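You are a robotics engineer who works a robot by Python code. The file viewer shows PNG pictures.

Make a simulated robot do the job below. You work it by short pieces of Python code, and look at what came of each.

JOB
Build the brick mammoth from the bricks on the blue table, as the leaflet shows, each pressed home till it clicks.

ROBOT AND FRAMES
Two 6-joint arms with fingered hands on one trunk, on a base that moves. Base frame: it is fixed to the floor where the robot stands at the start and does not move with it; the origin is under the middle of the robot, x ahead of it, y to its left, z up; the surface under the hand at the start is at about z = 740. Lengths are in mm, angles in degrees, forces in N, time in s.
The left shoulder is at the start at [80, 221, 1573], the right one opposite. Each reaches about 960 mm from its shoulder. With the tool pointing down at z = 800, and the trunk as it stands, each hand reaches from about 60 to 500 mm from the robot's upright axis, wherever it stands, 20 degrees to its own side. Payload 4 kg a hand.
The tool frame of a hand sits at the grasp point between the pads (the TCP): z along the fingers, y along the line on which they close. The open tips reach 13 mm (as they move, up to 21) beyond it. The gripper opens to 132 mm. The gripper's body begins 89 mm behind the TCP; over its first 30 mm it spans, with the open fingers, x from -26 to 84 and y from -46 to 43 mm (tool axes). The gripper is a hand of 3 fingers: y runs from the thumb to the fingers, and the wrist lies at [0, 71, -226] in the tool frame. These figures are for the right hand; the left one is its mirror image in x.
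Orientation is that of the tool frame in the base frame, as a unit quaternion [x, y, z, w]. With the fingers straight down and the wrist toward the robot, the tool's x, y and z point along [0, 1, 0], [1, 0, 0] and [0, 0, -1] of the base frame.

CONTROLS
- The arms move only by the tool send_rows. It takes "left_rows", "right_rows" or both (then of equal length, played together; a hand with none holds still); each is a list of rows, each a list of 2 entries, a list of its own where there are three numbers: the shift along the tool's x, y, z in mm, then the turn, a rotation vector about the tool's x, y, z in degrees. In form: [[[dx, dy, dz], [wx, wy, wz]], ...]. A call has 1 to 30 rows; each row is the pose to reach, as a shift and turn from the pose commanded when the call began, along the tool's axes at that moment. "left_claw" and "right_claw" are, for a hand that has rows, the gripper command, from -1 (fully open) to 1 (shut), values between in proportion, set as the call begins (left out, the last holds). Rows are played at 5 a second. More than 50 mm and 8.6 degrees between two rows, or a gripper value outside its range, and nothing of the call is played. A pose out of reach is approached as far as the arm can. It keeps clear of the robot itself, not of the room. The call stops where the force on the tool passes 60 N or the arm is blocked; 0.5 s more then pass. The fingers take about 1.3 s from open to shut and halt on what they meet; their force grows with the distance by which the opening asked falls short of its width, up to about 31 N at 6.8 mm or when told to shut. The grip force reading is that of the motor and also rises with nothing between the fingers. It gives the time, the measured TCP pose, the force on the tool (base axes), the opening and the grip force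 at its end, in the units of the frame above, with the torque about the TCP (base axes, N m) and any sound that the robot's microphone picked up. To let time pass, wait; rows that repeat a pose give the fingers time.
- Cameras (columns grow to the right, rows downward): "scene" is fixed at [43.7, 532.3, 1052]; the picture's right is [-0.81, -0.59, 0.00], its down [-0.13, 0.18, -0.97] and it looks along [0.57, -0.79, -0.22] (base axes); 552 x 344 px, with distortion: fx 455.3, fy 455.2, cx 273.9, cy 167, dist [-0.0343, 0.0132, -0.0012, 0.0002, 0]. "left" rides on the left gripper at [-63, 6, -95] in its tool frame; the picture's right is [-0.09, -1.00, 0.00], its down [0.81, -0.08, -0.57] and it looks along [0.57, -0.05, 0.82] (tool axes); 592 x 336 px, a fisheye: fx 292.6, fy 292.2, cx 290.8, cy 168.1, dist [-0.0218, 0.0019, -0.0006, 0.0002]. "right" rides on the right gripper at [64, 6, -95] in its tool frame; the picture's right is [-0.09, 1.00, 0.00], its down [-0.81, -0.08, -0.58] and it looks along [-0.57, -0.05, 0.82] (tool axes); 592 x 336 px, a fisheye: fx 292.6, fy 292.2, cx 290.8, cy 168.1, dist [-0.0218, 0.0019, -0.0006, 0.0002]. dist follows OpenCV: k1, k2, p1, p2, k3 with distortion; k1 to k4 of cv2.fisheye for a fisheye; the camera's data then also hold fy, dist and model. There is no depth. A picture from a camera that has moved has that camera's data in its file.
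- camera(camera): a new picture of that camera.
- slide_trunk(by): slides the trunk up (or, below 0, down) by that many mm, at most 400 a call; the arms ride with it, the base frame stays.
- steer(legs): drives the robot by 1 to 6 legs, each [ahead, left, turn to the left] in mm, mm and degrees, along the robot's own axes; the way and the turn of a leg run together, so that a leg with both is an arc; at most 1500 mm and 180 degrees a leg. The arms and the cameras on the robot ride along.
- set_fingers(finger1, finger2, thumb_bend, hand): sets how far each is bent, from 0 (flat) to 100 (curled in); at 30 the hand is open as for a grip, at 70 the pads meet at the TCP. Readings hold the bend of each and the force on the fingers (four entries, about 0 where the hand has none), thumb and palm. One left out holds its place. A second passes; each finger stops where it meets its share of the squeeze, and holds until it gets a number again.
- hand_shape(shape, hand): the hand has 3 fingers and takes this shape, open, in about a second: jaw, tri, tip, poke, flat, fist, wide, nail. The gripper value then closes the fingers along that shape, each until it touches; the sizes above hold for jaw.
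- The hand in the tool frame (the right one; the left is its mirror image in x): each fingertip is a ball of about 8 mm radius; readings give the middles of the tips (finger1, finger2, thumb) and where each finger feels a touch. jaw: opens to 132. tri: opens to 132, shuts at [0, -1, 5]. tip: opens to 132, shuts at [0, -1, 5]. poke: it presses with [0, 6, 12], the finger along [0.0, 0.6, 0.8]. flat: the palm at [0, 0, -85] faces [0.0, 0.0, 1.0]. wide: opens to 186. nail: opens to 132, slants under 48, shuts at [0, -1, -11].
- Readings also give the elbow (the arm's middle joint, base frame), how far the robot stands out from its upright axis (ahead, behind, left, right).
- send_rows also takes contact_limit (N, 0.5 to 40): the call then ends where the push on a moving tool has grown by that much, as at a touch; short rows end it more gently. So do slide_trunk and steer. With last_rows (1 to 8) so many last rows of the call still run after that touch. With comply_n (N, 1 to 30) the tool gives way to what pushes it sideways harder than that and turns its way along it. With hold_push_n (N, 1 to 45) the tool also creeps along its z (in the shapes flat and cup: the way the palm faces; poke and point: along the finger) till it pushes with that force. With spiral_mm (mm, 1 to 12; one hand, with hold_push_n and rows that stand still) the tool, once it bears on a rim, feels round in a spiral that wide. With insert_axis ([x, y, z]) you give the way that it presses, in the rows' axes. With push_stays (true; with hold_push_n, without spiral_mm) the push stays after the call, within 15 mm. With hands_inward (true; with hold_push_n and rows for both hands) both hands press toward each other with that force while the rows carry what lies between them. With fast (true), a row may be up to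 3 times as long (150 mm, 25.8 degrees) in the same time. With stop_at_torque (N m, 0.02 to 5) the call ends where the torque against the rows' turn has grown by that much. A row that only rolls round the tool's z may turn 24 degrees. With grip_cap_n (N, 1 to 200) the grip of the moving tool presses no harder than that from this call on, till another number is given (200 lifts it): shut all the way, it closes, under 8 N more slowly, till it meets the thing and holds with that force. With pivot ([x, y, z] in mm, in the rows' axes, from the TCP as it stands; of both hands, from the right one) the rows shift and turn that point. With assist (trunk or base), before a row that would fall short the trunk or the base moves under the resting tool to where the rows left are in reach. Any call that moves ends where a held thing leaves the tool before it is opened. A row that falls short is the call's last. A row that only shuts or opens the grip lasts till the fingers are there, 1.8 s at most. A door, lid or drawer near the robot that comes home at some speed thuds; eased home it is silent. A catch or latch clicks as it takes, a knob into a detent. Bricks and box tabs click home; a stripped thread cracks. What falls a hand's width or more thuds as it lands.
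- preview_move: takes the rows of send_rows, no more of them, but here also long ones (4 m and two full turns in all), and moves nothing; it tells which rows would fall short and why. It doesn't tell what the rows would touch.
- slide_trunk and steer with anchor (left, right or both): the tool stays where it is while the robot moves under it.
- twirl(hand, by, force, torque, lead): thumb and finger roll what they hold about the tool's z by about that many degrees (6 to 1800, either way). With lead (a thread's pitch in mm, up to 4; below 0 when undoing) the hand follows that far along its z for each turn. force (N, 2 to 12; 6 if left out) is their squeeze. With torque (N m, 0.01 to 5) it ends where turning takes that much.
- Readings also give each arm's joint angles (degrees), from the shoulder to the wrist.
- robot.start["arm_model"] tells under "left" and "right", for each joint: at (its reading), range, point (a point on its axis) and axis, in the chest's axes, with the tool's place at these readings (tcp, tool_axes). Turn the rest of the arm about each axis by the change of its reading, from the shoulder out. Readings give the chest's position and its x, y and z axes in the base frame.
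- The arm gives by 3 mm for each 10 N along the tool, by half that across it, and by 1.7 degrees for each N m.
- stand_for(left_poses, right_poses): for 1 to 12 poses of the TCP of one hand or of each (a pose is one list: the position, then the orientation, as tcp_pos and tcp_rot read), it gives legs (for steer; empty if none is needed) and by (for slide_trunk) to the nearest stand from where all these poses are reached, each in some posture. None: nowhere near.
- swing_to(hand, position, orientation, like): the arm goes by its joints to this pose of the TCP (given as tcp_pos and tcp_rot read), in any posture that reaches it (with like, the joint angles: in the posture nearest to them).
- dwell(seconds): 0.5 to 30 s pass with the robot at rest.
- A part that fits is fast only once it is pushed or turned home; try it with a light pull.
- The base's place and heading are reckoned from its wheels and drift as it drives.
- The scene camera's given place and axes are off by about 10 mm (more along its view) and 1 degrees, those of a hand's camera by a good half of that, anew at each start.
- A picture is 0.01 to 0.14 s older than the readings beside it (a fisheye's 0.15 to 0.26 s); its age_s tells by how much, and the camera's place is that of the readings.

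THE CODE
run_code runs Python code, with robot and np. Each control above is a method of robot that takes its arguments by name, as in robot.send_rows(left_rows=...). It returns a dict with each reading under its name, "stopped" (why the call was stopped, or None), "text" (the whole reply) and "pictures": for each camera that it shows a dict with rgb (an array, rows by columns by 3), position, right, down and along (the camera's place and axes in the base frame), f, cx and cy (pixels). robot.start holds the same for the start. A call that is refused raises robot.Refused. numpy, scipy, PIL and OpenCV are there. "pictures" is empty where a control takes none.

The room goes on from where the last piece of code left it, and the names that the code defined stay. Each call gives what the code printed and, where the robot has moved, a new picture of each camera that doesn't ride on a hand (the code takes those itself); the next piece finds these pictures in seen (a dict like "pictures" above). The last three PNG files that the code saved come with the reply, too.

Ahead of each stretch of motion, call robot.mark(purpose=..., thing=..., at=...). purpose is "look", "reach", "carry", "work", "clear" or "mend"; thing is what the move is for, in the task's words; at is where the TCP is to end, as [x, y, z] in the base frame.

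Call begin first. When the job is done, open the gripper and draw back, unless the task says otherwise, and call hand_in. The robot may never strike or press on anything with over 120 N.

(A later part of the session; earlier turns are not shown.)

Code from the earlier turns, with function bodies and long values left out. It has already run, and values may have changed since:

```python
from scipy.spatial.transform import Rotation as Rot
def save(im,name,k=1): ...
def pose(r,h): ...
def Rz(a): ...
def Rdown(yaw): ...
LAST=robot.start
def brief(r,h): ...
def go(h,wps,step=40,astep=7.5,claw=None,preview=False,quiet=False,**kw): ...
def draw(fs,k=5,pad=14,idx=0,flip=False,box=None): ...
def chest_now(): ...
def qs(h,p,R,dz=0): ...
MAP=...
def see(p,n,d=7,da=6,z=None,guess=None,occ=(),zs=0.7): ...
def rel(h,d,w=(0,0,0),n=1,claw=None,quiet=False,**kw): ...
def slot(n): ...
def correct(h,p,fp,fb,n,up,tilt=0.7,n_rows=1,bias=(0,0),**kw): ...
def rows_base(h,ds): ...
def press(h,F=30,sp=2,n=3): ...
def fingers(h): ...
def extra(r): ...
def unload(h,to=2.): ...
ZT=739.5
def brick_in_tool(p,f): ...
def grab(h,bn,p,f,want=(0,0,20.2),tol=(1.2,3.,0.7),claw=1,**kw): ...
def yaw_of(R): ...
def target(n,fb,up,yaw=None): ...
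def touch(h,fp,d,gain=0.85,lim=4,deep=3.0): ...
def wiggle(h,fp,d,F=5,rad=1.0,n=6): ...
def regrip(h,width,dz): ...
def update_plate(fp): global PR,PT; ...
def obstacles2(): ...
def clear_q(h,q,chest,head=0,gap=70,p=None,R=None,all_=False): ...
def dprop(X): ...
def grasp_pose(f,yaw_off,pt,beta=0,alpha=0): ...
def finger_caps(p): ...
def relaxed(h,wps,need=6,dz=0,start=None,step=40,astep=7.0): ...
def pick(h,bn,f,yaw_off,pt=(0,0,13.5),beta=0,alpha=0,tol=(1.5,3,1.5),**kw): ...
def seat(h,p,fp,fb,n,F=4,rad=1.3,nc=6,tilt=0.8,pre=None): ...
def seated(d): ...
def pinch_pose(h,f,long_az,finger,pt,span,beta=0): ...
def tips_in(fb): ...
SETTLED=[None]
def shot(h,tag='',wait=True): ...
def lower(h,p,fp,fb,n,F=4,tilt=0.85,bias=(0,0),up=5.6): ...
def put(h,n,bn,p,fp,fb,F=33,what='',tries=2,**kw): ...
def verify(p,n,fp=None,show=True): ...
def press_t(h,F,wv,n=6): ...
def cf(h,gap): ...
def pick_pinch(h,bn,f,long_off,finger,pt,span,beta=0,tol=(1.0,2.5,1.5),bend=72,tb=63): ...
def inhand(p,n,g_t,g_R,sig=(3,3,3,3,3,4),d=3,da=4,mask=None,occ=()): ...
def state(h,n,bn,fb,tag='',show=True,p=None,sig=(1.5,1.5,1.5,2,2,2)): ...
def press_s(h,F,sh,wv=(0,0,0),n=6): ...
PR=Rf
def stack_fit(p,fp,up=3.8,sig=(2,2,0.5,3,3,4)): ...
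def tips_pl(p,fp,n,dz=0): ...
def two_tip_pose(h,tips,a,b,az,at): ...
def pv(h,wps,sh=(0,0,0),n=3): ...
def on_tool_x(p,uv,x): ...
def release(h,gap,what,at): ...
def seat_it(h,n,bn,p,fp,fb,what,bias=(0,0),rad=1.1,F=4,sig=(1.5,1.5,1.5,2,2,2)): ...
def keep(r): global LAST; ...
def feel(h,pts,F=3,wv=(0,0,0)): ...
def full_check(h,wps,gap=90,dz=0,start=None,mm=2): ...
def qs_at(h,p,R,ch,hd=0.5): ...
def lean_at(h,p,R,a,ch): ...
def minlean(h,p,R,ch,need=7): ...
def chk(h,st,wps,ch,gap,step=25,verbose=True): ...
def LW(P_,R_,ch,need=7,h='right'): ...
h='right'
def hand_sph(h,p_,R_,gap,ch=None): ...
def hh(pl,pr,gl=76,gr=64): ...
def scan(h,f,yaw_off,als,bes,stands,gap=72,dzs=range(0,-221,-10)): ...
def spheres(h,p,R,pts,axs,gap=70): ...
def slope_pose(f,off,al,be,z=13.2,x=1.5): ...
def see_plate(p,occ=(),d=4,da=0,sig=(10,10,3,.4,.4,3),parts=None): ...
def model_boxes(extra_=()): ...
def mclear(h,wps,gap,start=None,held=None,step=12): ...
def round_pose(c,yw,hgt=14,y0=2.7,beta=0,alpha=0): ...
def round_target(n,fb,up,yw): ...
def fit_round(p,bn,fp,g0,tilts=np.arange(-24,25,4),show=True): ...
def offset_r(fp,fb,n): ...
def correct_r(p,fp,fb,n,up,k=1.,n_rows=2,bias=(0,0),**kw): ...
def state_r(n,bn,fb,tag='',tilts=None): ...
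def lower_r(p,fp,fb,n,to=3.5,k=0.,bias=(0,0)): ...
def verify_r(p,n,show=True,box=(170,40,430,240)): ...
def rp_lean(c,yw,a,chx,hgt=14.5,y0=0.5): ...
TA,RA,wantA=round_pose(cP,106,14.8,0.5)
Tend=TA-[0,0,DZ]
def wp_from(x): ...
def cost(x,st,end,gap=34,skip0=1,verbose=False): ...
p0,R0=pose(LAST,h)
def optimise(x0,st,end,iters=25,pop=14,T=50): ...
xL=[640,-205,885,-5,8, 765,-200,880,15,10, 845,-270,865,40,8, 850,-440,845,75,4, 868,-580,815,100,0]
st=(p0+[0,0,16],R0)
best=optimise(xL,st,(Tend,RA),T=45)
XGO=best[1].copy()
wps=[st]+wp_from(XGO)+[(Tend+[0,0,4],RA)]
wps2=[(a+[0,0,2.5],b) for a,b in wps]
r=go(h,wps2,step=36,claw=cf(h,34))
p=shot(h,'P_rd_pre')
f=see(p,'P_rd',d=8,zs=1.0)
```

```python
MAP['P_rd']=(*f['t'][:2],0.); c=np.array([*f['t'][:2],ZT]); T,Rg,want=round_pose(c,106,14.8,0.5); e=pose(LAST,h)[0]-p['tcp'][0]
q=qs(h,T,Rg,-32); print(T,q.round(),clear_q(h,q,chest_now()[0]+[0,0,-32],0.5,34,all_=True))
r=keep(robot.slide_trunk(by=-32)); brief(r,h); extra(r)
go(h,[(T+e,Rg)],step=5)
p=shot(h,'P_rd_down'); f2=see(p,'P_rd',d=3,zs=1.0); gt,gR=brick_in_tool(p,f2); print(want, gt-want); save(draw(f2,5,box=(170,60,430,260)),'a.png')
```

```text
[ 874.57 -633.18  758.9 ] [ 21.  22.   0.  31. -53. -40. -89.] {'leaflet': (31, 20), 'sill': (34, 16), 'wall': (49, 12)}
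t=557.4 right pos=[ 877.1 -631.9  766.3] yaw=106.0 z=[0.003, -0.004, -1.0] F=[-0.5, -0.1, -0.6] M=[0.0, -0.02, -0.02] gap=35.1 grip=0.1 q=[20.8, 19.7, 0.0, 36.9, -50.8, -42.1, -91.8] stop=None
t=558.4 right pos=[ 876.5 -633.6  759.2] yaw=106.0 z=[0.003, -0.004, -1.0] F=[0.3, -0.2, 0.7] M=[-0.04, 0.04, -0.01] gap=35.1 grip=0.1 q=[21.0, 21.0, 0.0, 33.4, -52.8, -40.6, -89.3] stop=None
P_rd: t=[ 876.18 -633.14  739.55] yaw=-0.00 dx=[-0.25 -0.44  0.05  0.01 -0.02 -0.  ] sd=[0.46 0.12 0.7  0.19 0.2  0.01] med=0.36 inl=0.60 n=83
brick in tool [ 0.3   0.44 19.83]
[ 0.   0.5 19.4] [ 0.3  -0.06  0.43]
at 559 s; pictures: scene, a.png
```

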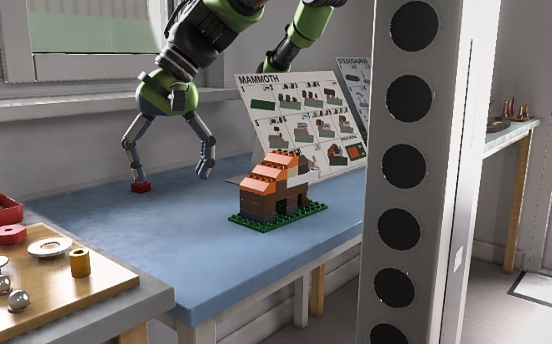

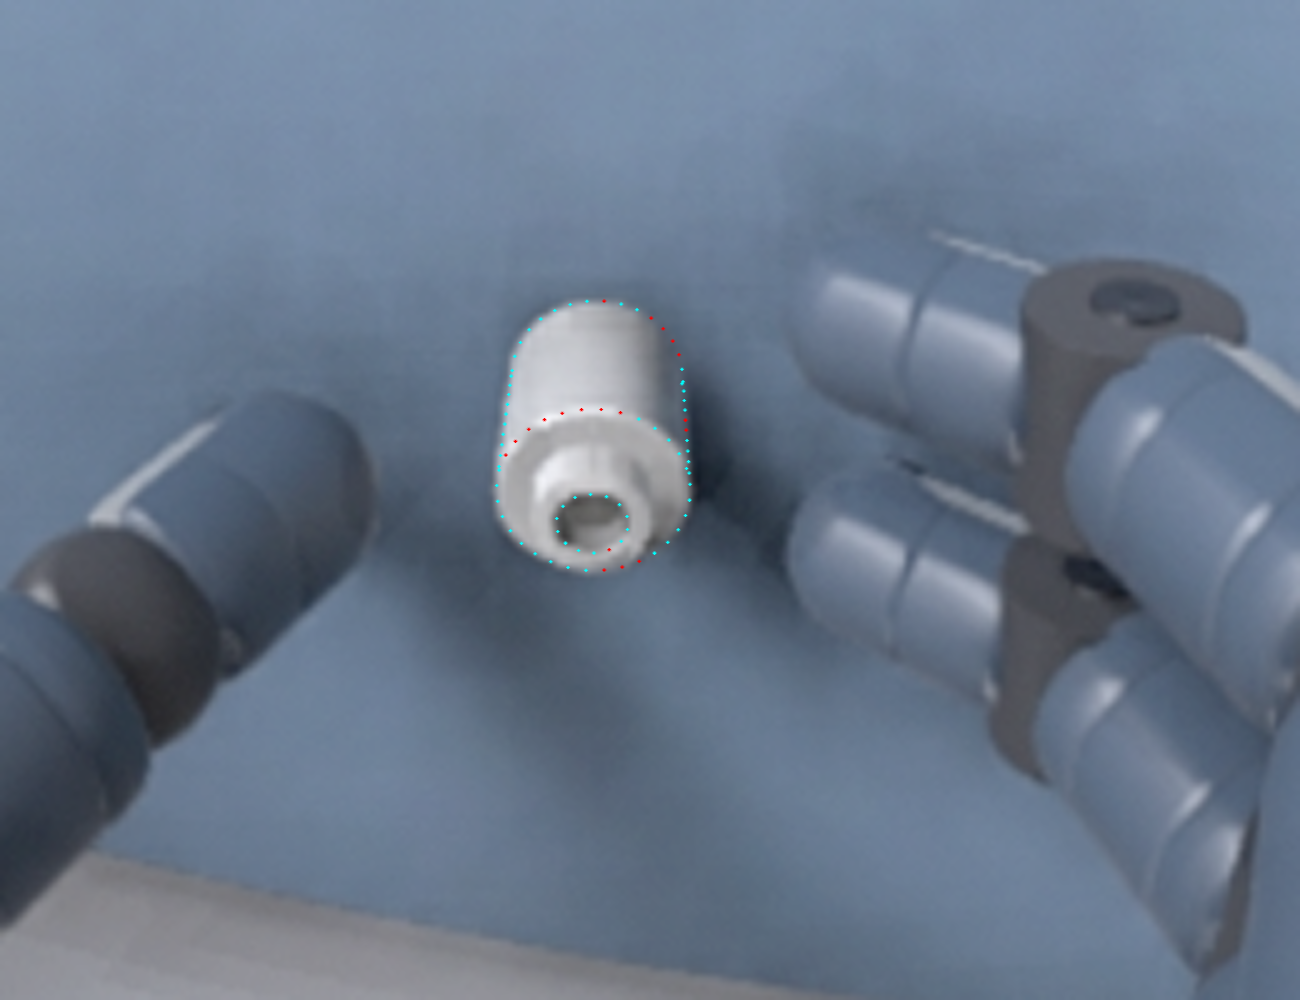

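```python
r=rel(h,[0,0,0],claw=1,grip_cap_n=6); extra(r); fingers(h)
p=shot(h,'P_rd_grip'); brief(LAST,h); fingers(h); fb=fit_round(p,'P_rd',None,(0,0.5,6.3),tilts=(-6,-3,0,3,6,9)); tips_in(fb)
```

```text
t=560.8 right pos=[ 875.7 -632.2  759.6] yaw=106.1 z=[0.001, -0.004, -1.0] F=[-0.2, 0.6, 0.6] M=[-0.02, -0.03, 0.02] gap=9.0 grip=3.5 q=[21.0, 20.8, 0.0, 33.7, -52.7, -40.7, -89.5] stop=None
   tips [[12.0, 10.1, 5.3], [-12.4, 9.9, 4.6], [-0.3, -13.9, 2.3]] bend [69.0, 69.0, 66.0] ff [1.1, 1.7, 0.1, 0.0, 3.0, 0.0] touch [[5.6, 6.6, 4.7], [-5.8, 6.2, 5.5], [-0.1, -6.1, 4.0]]
t=561.3 right pos=[ 875.8 -632.2  759.7] yaw=106.1 z=[0.001, -0.004, -1.0] F=[-0.9, -0.9, 0.0] M=[-0.02, 0.01, 0.02] gap=8.1 grip=4.1 q=[21.0, 20.8, 0.0, 33.7, -52.7, -40.7, -89.5] stop=None
   tips [[12.0, 10.1, 5.3], [-12.4, 9.9, 4.6], [0.8, -13.8, 3.9]] bend [69.0, 69.0, 66.0] ff [1.3, 1.9, 0.1, 0.0, 3.2, 0.0] touch [[6.0, 6.5, 4.9], [-5.7, 6.1, 5.8], [0.6, -6.9, 3.7]]
gt [-0.23  0.28 19.9 ] axis in tool [-0.3  1.6] inl 0.68 med 0.27 n 48 sd [0.67 0.23 0.98 0.92 1.24 0.01]
gt [-0.41  0.12 20.15] axis in tool [-0.4  2.1] inl 0.66 med 0.25 n 46 sd [0.67 0.23 1.   0.96 1.24 0.01]
gt [ 0.14  0.51 19.48] axis in tool [-0.4  0.8] inl 0.66 med 0.27 n 49 sd [0.7  0.26 0.98 1.   1.29 0.01]
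gt [-0.6  -0.09 20.41] axis in tool [-0.5  3. ] inl 0.62 med 0.32 n 46 sd [0.67 0.24 1.01 0.98 1.2  0.01]
tips in brick [[12.3, -9.4, 14.8], [-12.1, -9.2, 15.6], [1.1, 14.5, 15.6]]
at 561 s; pictures: scene, b.png
```

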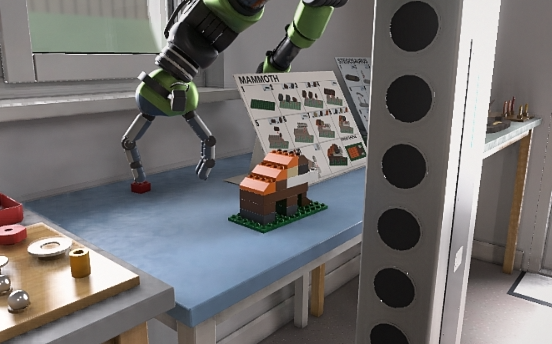

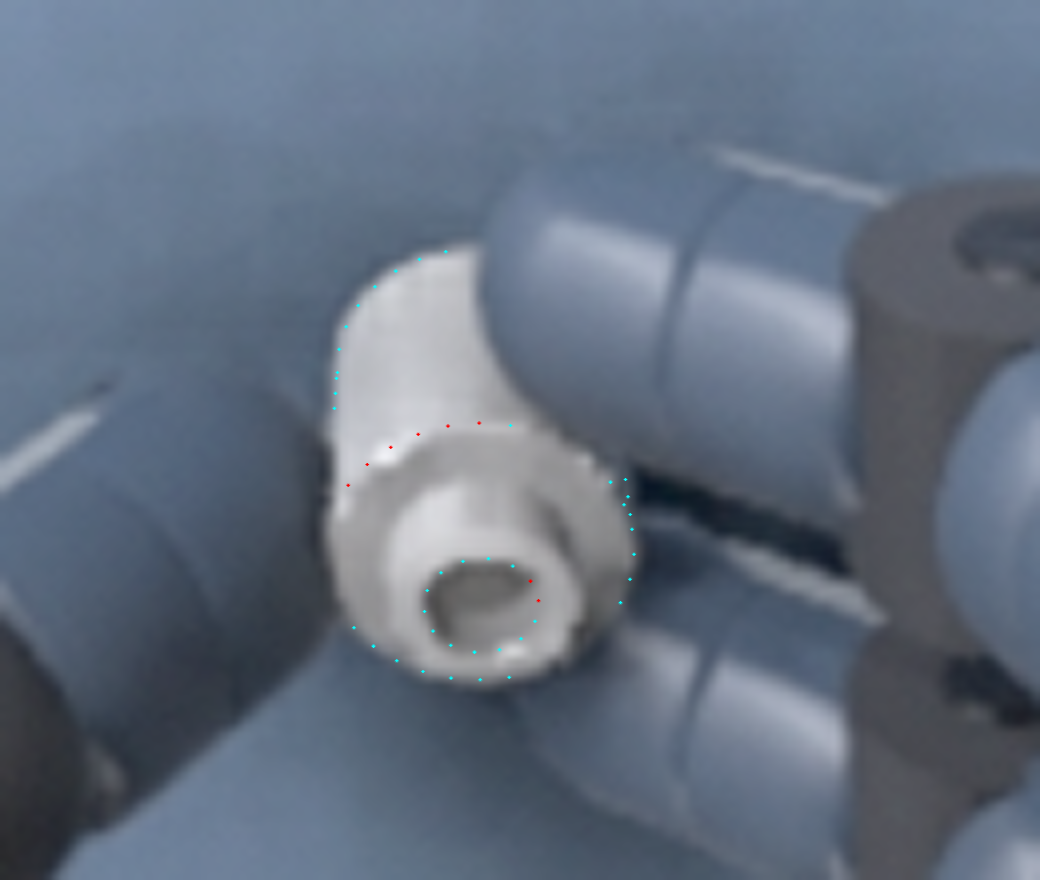

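```python
Tp,Rp=round_target('rd1',fb,7.5,yaw_of(PR@Rz(90)@Rdown(0)) if False else np.degrees(np.arctan2(PR[1,1],PR[0,1]))); print(Tp,yaw_of(Rp))
robot.mark(purpose='carry',thing='second white round brick',at=(Tp-[0,0,7.5]).tolist())
r=keep(robot.slide_trunk(by=32)); brief(r,h); extra(r); fingers(h); SETTLED[0]=LAST
p=shot(h,'P_rd_lift'); fb=fit_round(p,'P_rd',None,(0,0.5,6.3),tilts=(-3,0,3,6,9,12)); tips_in(fb)
ch,hd=chest_now(); print(ch)
YW=np.degrees(np.arctan2(PR[1,1],PR[0,1])); Tp,Rp=round_target('rd1',fb,7.5,YW)
heldr=np.array([[7.8*np.cos(a),7.8*np.sin(a),z] for a in np.linspace(0,6.28,9) for z in (0,19.2)])@fb['gR'].T+fb['gt']
back=wp_from(XGO)[::-1]; back[-1]=(back[-1][0]+[0,0,4],back[-1][1])
p0,R0=pose(LAST,h)
wps=[(p0+[-2,8,10],R0)]+back+[LW((560,-262,883),Rdown(YW),ch,8),(Tp+PR@[8,6,0]+[0,0,24],Rp),(Tp+PR@[1.5,0,0],Rp)]
full_check(h,wps,gap=10); mclear(h,wps[5:],10,held=heldr,start=wps[4]); r=go(h,wps,preview=True)
```

```text
[ 503.02 -246.16  850.08] -7.43940715394342
t=562.6 right pos=[ 875.8 -634.1  791. ] yaw=106.1 z=[0.001, -0.004, -1.0] F=[0.5, 0.6, 0.1] M=[0.01, -0.01, 0.04] gap=8.1 grip=4.3 q=[21.0, 20.0, 0.0, 35.8, -51.6, -41.5, -90.9] stop=None
   tips [[12.0, 10.1, 5.3], [-12.4, 9.9, 4.6], [0.8, -13.8, 3.9]] bend [69.0, 69.0, 66.0] ff [1.4, 1.7, 0.0, 0.1, 3.3, 0.0] touch [[5.7, 5.8, 4.9], [-6.3, 6.3, 4.8], [0.4, -6.9, 3.8]]
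gt [-0.09 -0.04 20.01] axis in tool [-0.8  2.1] inl 0.56 med 0.26 n 47 sd [0.67 0.26 1.08 0.93 1.3  0.01]
gt [-0.34 -0.24 20.26] axis in tool [-0.6  2.6] inl 0.54 med 0.21 n 45 sd [0.68 0.24 1.1  0.9  1.27 0.01]
gt [ 0.22  0.18 19.66] axis in tool [-1.   1.4] inl 0.53 med 0.32 n 49 sd [0.69 0.28 1.06 1.01 1.34 0.01]
gt [-0.5  -0.48 20.36] axis in tool [-0.6  3.5] inl 0.5 med 0.41 n 45 sd [0.68 0.27 1.11 0.97 1.26 0.01]
tips in brick [[12.3, -9.6, 14.9], [-12.1, -9.4, 15.9], [1.1, 14.3, 15.6]]
[ 377.3 -194.3 1580.5]
right 39/38si 47/32le 53/26le 50/31si 43/34si 36/36si 31/39si 26/42si 21/46si 17/46le 13/42le 11/41le 10/29le 10/25le 10/35le 12/54le 9/33le 7/26le 7/36le 7/29le 7/40le 8/66le 13/95le 20/116le 23/111le | last q [-55. -24.   0.  95.  33. -91.  58.] OK
model clearance [154, 145, 135, 126, 117, 109, 100, 92, 84, 77, 71, 66, 62, 53, 45, 37, 32, 25, 21, 20, 16, 15, 13, 12, 13, 13, 10, 7, 3]
25 every row is in reach
right fingertips at the last pose, as now bent (base frame): [[514.0, -236.0, 847.0], [511.0, -260.0, 847.0], [489.0, -245.0, 847.0]]
at 563 s; pictures: scene, b.png
```

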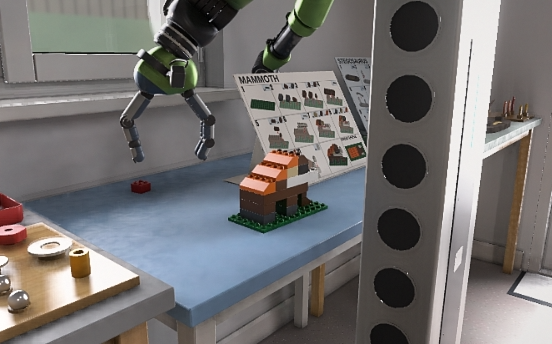

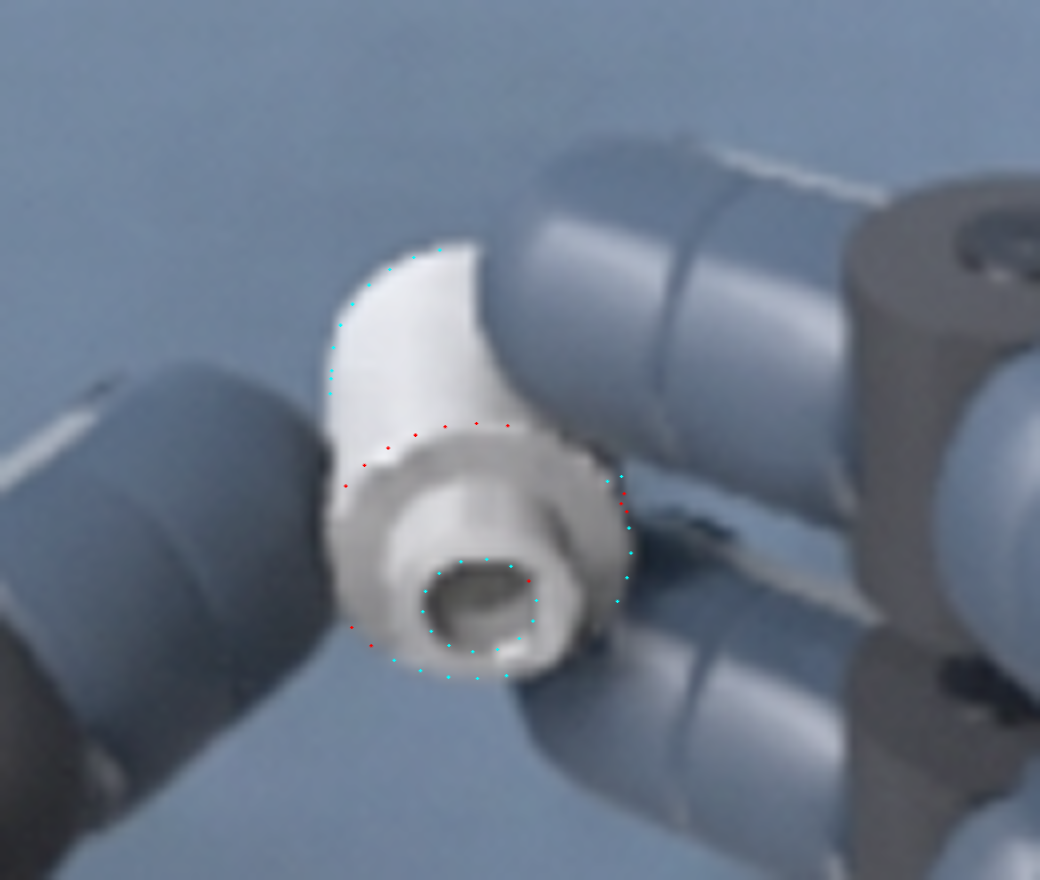

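```python
r=go(h,wps,step=34); extra(r); fingers(h)
p,fp,fb,d,w=state_r('rd1','P_rd',fb,'rd1_over',tilts=(-3,0,3,6,9,12)); tips_in(fb)
```

```text
t=569.4 right pos=[ 504.8 -245.6  853.8] yaw=-7.4 z=[0.034, -0.015, -0.999] F=[0.6, -1.0, 0.1] M=[0.02, 0.03, -0.02] gap=3.1 grip=4.2 q=[-55.3, -24.1, 0.0, 96.1, 32.9, -91.7, 58.4] stop=None
   tips [[11.9, 7.8, 4.8], [-12.5, 6.5, 4.8], [-0.1, -10.4, 3.0]] bend [70.0, 71.0, 68.0] ff [1.9, 1.3, 0.1, 0.0, 2.3, 0.0] touch [[6.4, 5.7, 4.5], [-7.5, 4.7, 4.8], [-0.2, -4.8, 3.7]]
plate: t=[ 536.74 -178.89  739.63] yaw=-97.25 dx=[-0.97  0.2   1.63 -0.11  0.19  0.19] sd=[0.25 0.33 0.21 0.15 0.12 0.11] med=0.35 inl=0.49 n=422
gt [ 0.22  0.19 20.16] axis in tool [-1.7  6.9] inl 0.57 med 0.29 n 27 sd [0.51 0.99 1.23 1.98 1.31 0.01]
gt [ 0.63  0.41 20.  ] axis in tool [-2.4  6.2] inl 0.51 med 0.34 n 27 sd [0.49 0.95 1.24 1.91 1.28 0.01]
gt [-0.2  -0.41 20.13] axis in tool [-0.8  8.5] inl 0.48 med 0.22 n 28 sd [0.64 0.94 1.23 1.9  1.65 0.01]
gt [-0.44 -1.6  19.85] axis in tool [-0.1 11.5] inl 0.4 med 0.2 n 27 sd [0.81 0.87 1.25 1.74 2.08 0.01]
offset i,j,up [-1.26  1.82  9.77] lean [-4.7  1.2  0. ]
   tips [[11.9, 7.8, 4.8], [-12.5, 6.5, 4.8], [-0.1, -10.4, 3.0]] bend [70.0, 71.0, 68.0] ff [1.9, 1.3, 0.0, 0.0, 2.4, 0.0] touch [[6.9, 6.0, 5.8], [-7.0, 5.1, 4.1], [0.7, -5.3, 3.9]]
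tips in brick [[12.1, -5.7, 15.8], [-12.2, -4.4, 16.4], [0.2, 12.6, 15.8]]
at 570 s; pictures: scene, a.png
```

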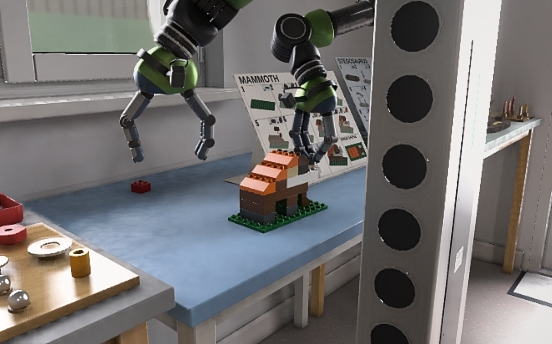

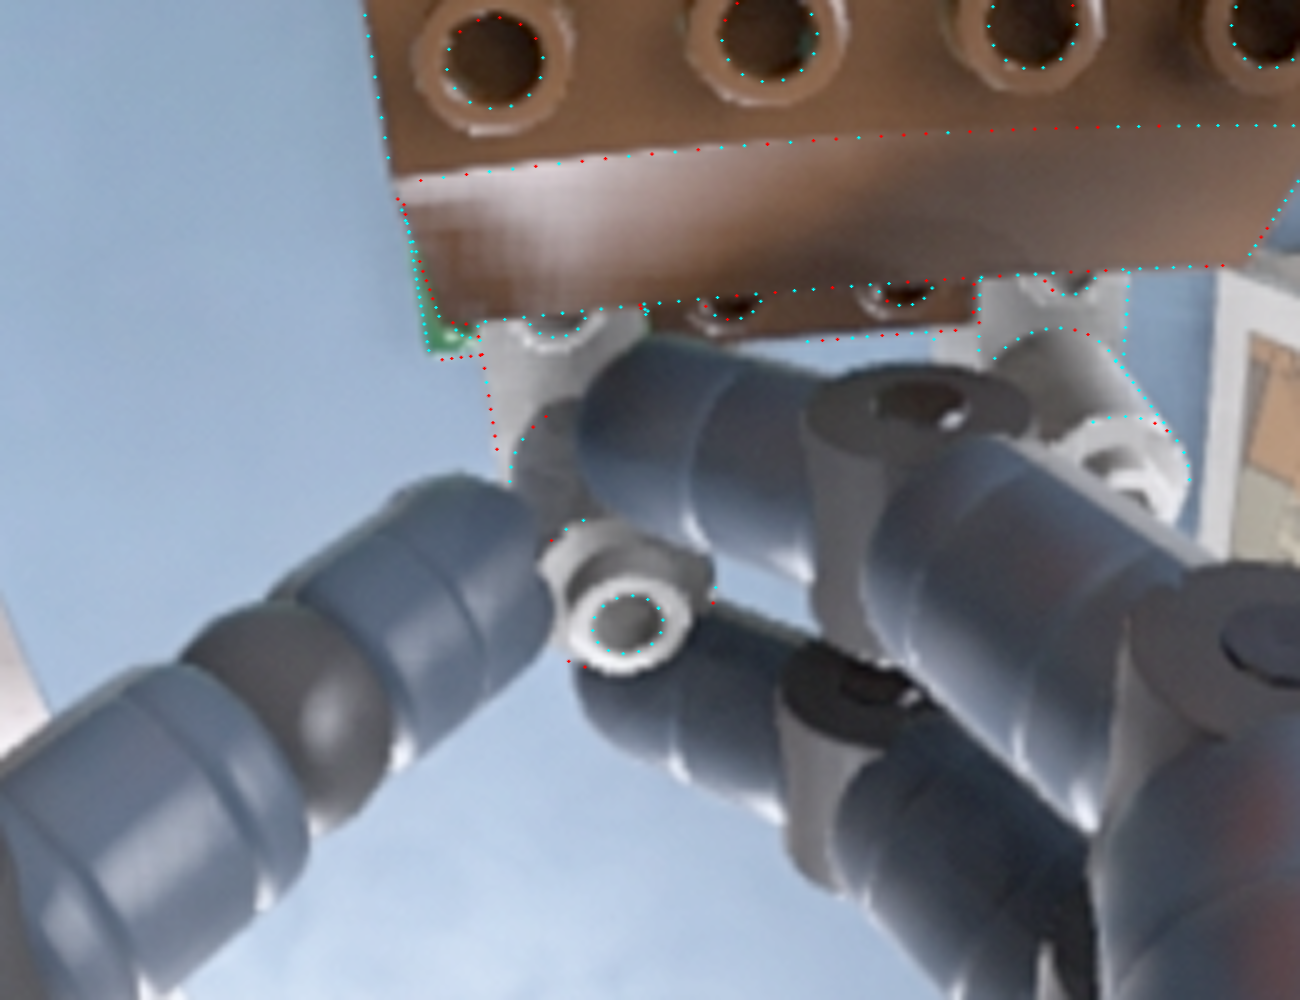

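```python
def centre_r(p,fb,x_true=0.2):
    """slide the fit along the camera's ray until the brick sits between the two fingers"""
    tp,R=p['tcp']; ray=R.T@(fb['t']+fb['R']@[0,0,19]-np.array(p['position'],float)); ray/=np.linalg.norm(ray)
    hh_=(fb['gt'][2]-4.6); x=fb['gt'][0]+fb['gR'][0,2]*hh_; s=(x_true-x)/ray[0]
    g=dict(fb); g['gt']=fb['gt']+s*ray; g['t']=tp+R@g['gt']; print('moved by',(s*ray).round(2)); return g
update_plate(fp); g=centre_r(p,fb)
dv,wv=correct_r(p,fp,g,'rd1',6.5,k=1.0); print(dv,wv)
p0,R0=pose(LAST,h); w1=[(p0+dv,Rot.from_rotvec(np.radians(wv)).as_matrix()@R0)]
full_check(h,w1,gap=4); mclear(h,w1,4)
robot.mark(purpose='work',thing='second white round brick',at=(p0+dv-[0,0,6.5]).tolist())
rel(h,dv,wv,n=2)
p,fp,fb,d,w=state_r('rd1','P_rd',g,'rd1_up'); g=centre_r(p,fb); offset_r(fp,g,'rd1')
```

```text
moved by [ 0.44  0.04 -0.67]
offset i,j,up [-1.71  1.83 10.45] lean [-4.7  1.2  0. ]
[-3.58 -0.86 -4.07] [-1.81 -4.53  0.01]
right 27/117le | last q [-60. -25.   0.  97.  30. -87.  63.] OK
model clearance [3]
t=570.8 right pos=[ 500.1 -246.1  848. ] yaw=-7.3 z=[0.112, -0.043, -0.993] F=[-0.1, 0.3, -1.1] M=[-0.04, -0.01, 0.03] gap=3.1 grip=4.3 q=[-62.0, -25.0, 0.0, 96.5, 30.4, -86.3, 64.2] stop=None
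plate: t=[ 536.74 -178.49  739.81] yaw=-97.31 dx=[-0.01  0.4   0.31  0.14  0.08 -0.06] sd=[0.13 0.18 0.17 0.08 0.06 0.1 ] med=0.29 inl=0.52 n=554
gt [ 0.94  0.41 19.64] axis in tool [-2.5  6.4] inl 0.61 med 0.32 n 27 sd [0.44 0.87 1.25 1.63 1.22 0.01]
gt [ 0.8   0.13 19.58] axis in tool [-2.1  7.2] inl 0.51 med 0.32 n 28 sd [0.55 0.86 1.24 1.64 1.46 0.01]
gt [ 0.34 -0.58 19.4 ] axis in tool [-0.9  9.1] inl 0.46 med 0.2 n 27 sd [0.7  0.84 1.25 1.64 1.82 0.01]
gt [-0.05  2.66 19.91] axis in tool [-0.4  1.2] inl 0.39 med 0.27 n 27 sd [0.8  1.21 1.28 2.21 2.   0.01]
offset i,j,up [-0.63 -0.47  5.17] lean [ 0.4  0.8 -0. ]
   tips [[11.9, 7.8, 4.8], [-12.5, 6.5, 4.8], [-0.1, -10.4, 3.0]] bend [70.0, 71.0, 68.0] ff [1.9, 1.2, 0.0, 0.0, 2.3, 0.1] touch [[7.3, 5.4, 4.7], [-6.8, 5.4, 5.2], [0.0, -4.7, 3.7]]
moved by [-0.1  -0.01  0.15]
offset i,j,up [-0.53 -0.47  5.03] lean [ 0.4  0.8 -0. ]
at 571 s; pictures: scene, a.png
```

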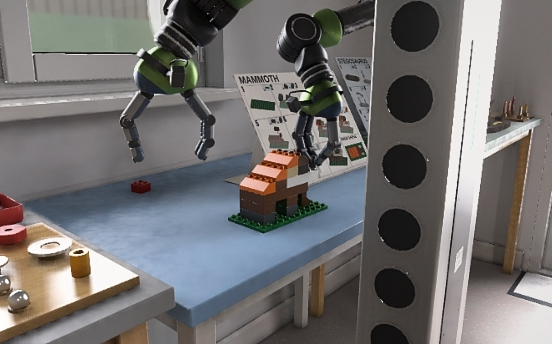

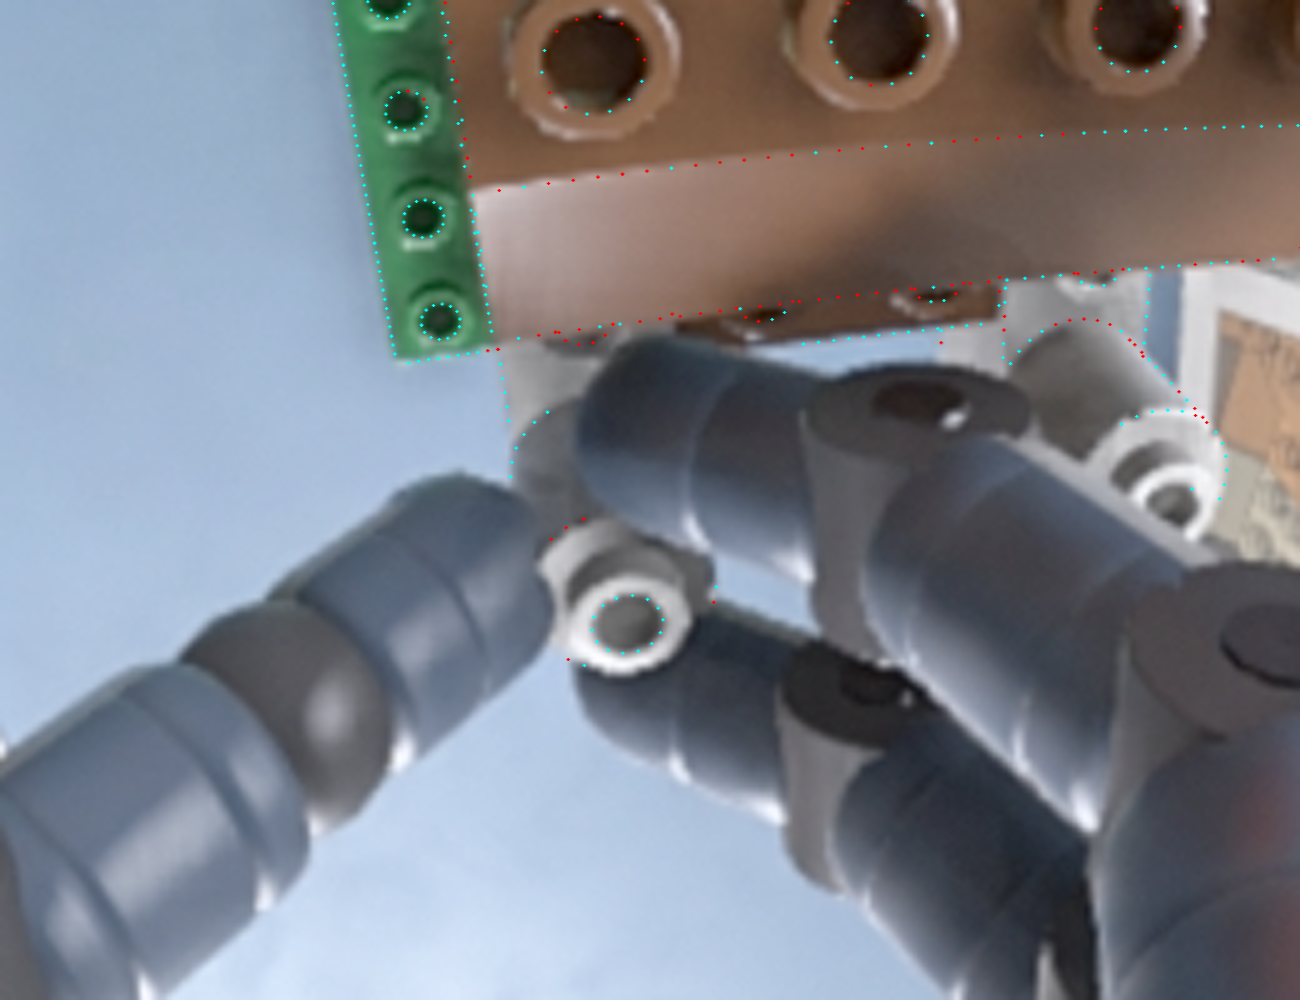

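```python
update_plate(fp)
L=np.array([0.8,0.5]); pts=[L,L]+[L+0.8*np.array([np.cos(a),np.sin(a)]) for a in np.linspace(0,2*np.pi,6)[:-1]]+[L,L]
r=feel(h,pts,F=3)
p,fp,fb,d,w=state_r('rd1','P_rd',g,'rd1_seat'); g=centre_r(p,fb); offset_r(fp,g,'rd1'); print('TCP from slot',fp['R'].T@(p['tcp'][0]-fp['t'])-slot('rd1'))
```

```text
t=573.8 right pos=[ 500.8 -247.4  844.5] yaw=-7.3 z=[0.112, -0.043, -0.993] F=[1.0, -0.3, 3.7] M=[0.01, -0.02, 0.03] gap=2.4 grip=6.4 q=[-61.8, -24.8, 0.0, 95.8, 30.4, -85.9, 63.8] stop=None
plate: t=[ 537.08 -177.74  739.63] yaw=-97.44 dx=[-0.46  0.75  1.63  0.15  0.1  -0.13] sd=[0.13 0.19 0.18 0.09 0.06 0.1 ] med=0.32 inl=0.50 n=524
gt [-0.18 -0.17 19.67] axis in tool [-0.8  9.4] inl 0.56 med 0.23 n 27 sd [0.64 0.85 1.2  1.71 1.71 0.01]
gt [-0.54 -0.77 19.55] axis in tool [-0.1 11.1] inl 0.55 med 0.28 n 28 sd [0.71 0.83 1.2  1.65 1.87 0.01]
gt [ 0.39  0.46 19.76] axis in tool [-2.1  7.6] inl 0.54 med 0.38 n 28 sd [0.51 0.83 1.2  1.6  1.41 0.01]
gt [-0.49  3.32 19.82] axis in tool [0.1 0.6] inl 0.47 med 0.36 n 23 sd [0.86 1.21 1.26 2.37 2.19 0.01]
offset i,j,up [ 1.77 -0.67  1.86] lean [-2.5 -0.8  0. ]
   tips [[11.9, 7.8, 4.8], [-12.1, 4.8, 5.4], [-0.1, -10.4, 3.0]] bend [70.0, 71.0, 68.0] ff [3.3, 2.9, 0.1, 0.1, 3.3, 0.0] touch [[6.6, 6.2, 6.2], [-7.5, 3.6, 9.2], [0.3, -5.3, 3.6]]
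moved by [ 0.6   0.05 -0.91]
offset i,j,up [ 1.14 -0.73  2.75] lean [-2.5 -0.8  0. ]
TCP from slot [ 1.02 -2.85 21.4 ]
at 574 s; pictures: scene, a.png
```

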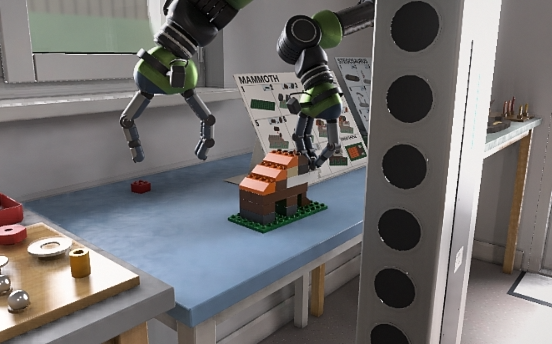

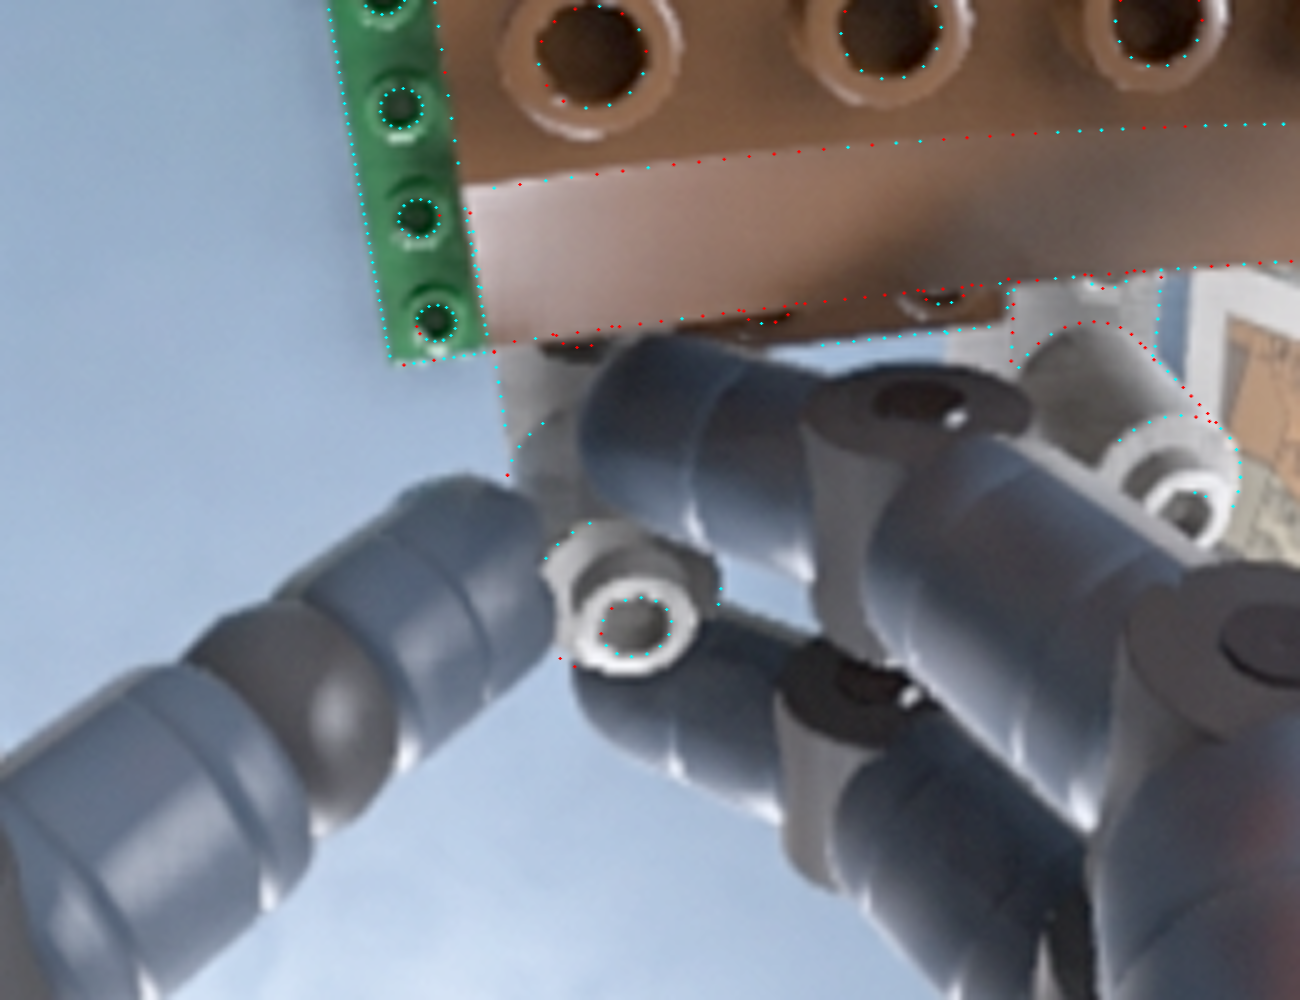

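```python
update_plate(fp)
r=press_s(h,7,[0,0,0],n=6)
p,fp,fb,d,w=state_r('rd1','P_rd',g,'rd1_press'); g=centre_r(p,fb); offset_r(fp,g,'rd1'); print('TCP from slot',fp['R'].T@(p['tcp'][0]-fp['t'])-slot('rd1'))
```

```text
t=575.2 right pos=[ 502.  -248.7  841.6] yaw=-7.3 z=[0.112, -0.043, -0.993] F=[0.6, -0.3, 4.3] M=[0.01, 0.0, 0.0] gap=2.6 grip=5.6 q=[-61.8, -24.6, 0.0, 95.2, 30.4, -85.5, 63.6] stop=None
   tips [[11.9, 7.8, 4.8], [-12.1, 4.8, 5.4], [-0.1, -10.4, 3.0]] bend [70.0, 71.0, 69.0] ff [4.2, 3.8, 0.0, 0.1, 4.8, 0.0] touch [[6.7, 6.8, 7.8], [-7.4, 3.8, 9.4], [-0.3, -5.1, 3.2]]
plate: t=[ 536.97 -178.87  739.49] yaw=-97.47 dx=[-0.11 -0.33 -0.01  0.09  0.13 -0.03] sd=[0.13 0.19 0.17 0.09 0.06 0.1 ] med=0.29 inl=0.54 n=509
gt [ 0.12  1.24 19.04] axis in tool [-0.5  6.3] inl 0.57 med 0.25 n 22 sd [0.82 1.22 1.21 2.31 2.09 0.01]
gt [ 0.17 -0.05 18.88] axis in tool [-0.7  9.4] inl 0.54 med 0.33 n 23 sd [0.79 1.23 1.22 2.35 2.06 0.01]
gt [ 0.04  2.27 18.94] axis in tool [-0.1  3.8] inl 0.51 med 0.2 n 23 sd [0.87 1.21 1.24 2.34 2.16 0.01]
gt [ 0.05 -0.87 18.61] axis in tool [-0.4 11.7] inl 0.48 med 0.33 n 24 sd [0.79 1.24 1.22 2.45 2.09 0.01]
offset i,j,up [1.37 0.89 0.47] lean [ 0.5 -1.1  0. ]
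   tips [[11.9, 7.8, 4.8], [-12.1, 4.8, 5.4], [-0.1, -10.4, 3.0]] bend [70.0, 71.0, 69.0] ff [4.2, 3.8, 0.0, 0.1, 4.8, 0.0] touch [[6.7, 6.8, 7.8], [-7.4, 3.8, 9.4], [-0.3, -5.1, 3.2]]
moved by [ 0.22  0.02 -0.33]
offset i,j,up [1.14 0.87 0.79] lean [ 0.5 -1.1  0. ]
TCP from slot [ 0.94 -2.61 19.21]
at 575 s; pictures: scene, a.png
```

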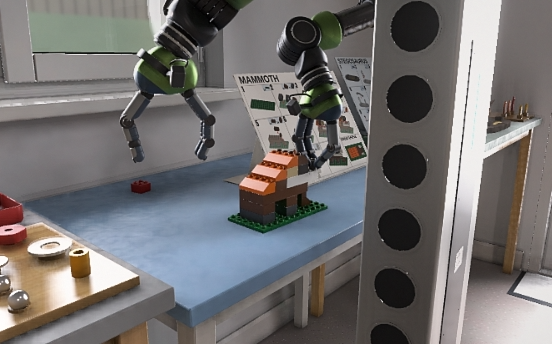

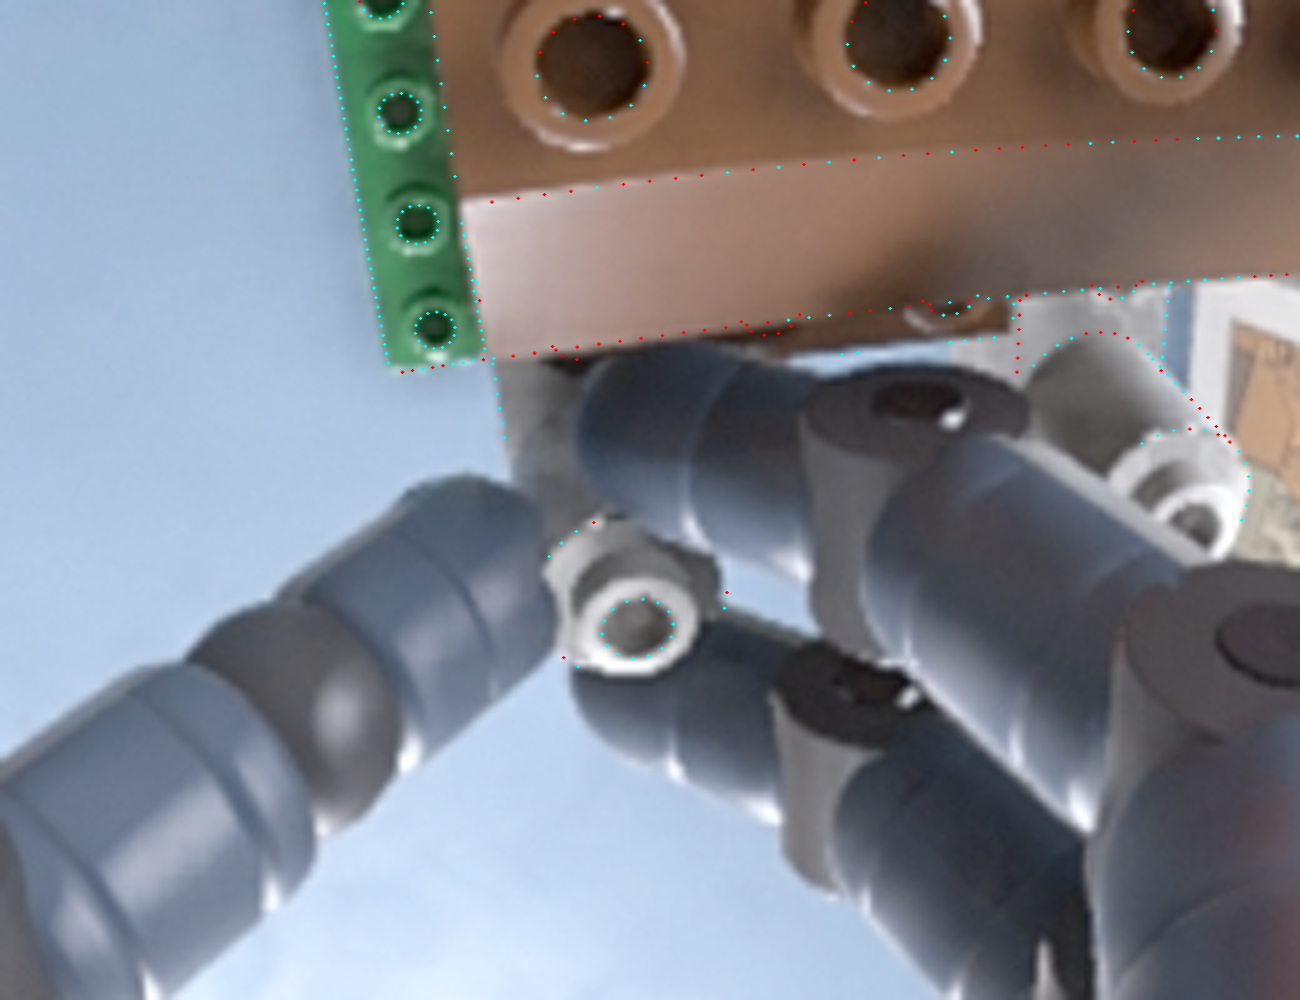

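```python
update_plate(fp)
r=press_s(h,8,[0,0,0],n=6)
p,fp,fb,d,w=state_r('rd1','P_rd',g,'rd1_press2'); g=centre_r(p,fb); offset_r(fp,g,'rd1'); print('TCP from slot',fp['R'].T@(p['tcp'][0]-fp['t'])-slot('rd1'))
```

```text
!! 576.8 heard: click
t=576.8 right pos=[ 500.8 -246.7  840.1] yaw=-7.4 z=[0.115, -0.043, -0.992] F=[0.3, -1.3, 7.2] M=[0.0, -0.07, 0.02] gap=3.0 grip=6.3 q=[-61.8, -24.5, 0.0, 94.9, 30.4, -85.4, 63.5] stop=None
   > heard: click
   tips [[11.9, 7.8, 4.8], [-12.2, 4.7, 3.1], [-0.1, -10.4, 3.0]] bend [70.0, 71.0, 69.0] ff [5.7, 6.2, 0.0, 0.1, 5.5, 0.1] touch [[7.8, 6.4, 7.6], [-7.5, 2.5, 12.0], [0.4, -4.3, 4.3]]
plate: t=[ 536.83 -178.13  739.72] yaw=-97.43 dx=[-0.14 -0.06  0.22  0.08  0.01  0.04] sd=[0.13 0.2  0.17 0.09 0.06 0.1 ] med=0.32 inl=0.52 n=496
gt [ 0.22 -0.3  18.6 ] axis in tool [-0.4  8.8] inl 0.65 med 0.14 n 23 sd [0.73 1.21 1.16 2.31 1.97 0.01]
gt [ 0.14  0.46 18.82] axis in tool [-0.4  6.8] inl 0.61 med 0.12 n 23 sd [0.77 1.21 1.18 2.31 2.03 0.01]
gt [-0.19  2.94 18.86] axis in tool [0.5 0.9] inl 0.61 med 0.21 n 23 sd [0.87 1.2  1.25 2.38 2.18 0.01]
gt [ 0.1   1.85 18.84] axis in tool [-0.2  3.5] inl 0.58 med 0.16 n 23 sd [0.85 1.2  1.21 2.31 2.13 0.01]
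offset i,j,up [ 1.11 -0.72 -1.06] lean [-1.9 -1.2  0. ]
   tips [[11.9, 7.8, 4.8], [-12.2, 4.7, 3.1], [-0.1, -10.4, 3.0]] bend [70.0, 71.0, 69.0] ff [5.7, 6.2, 0.0, 0.1, 5.5, 0.1] touch [[7.8, 6.4, 7.6], [-7.5, 2.5, 12.0], [0.4, -4.3, 4.3]]
moved by [ 0.09  0.01 -0.13]
offset i,j,up [ 1.02 -0.72 -0.93] lean [-1.9 -1.2  0. ]
TCP from slot [ 0.8  -2.65 17.43]
at 577 s; pictures: scene, a.png
```

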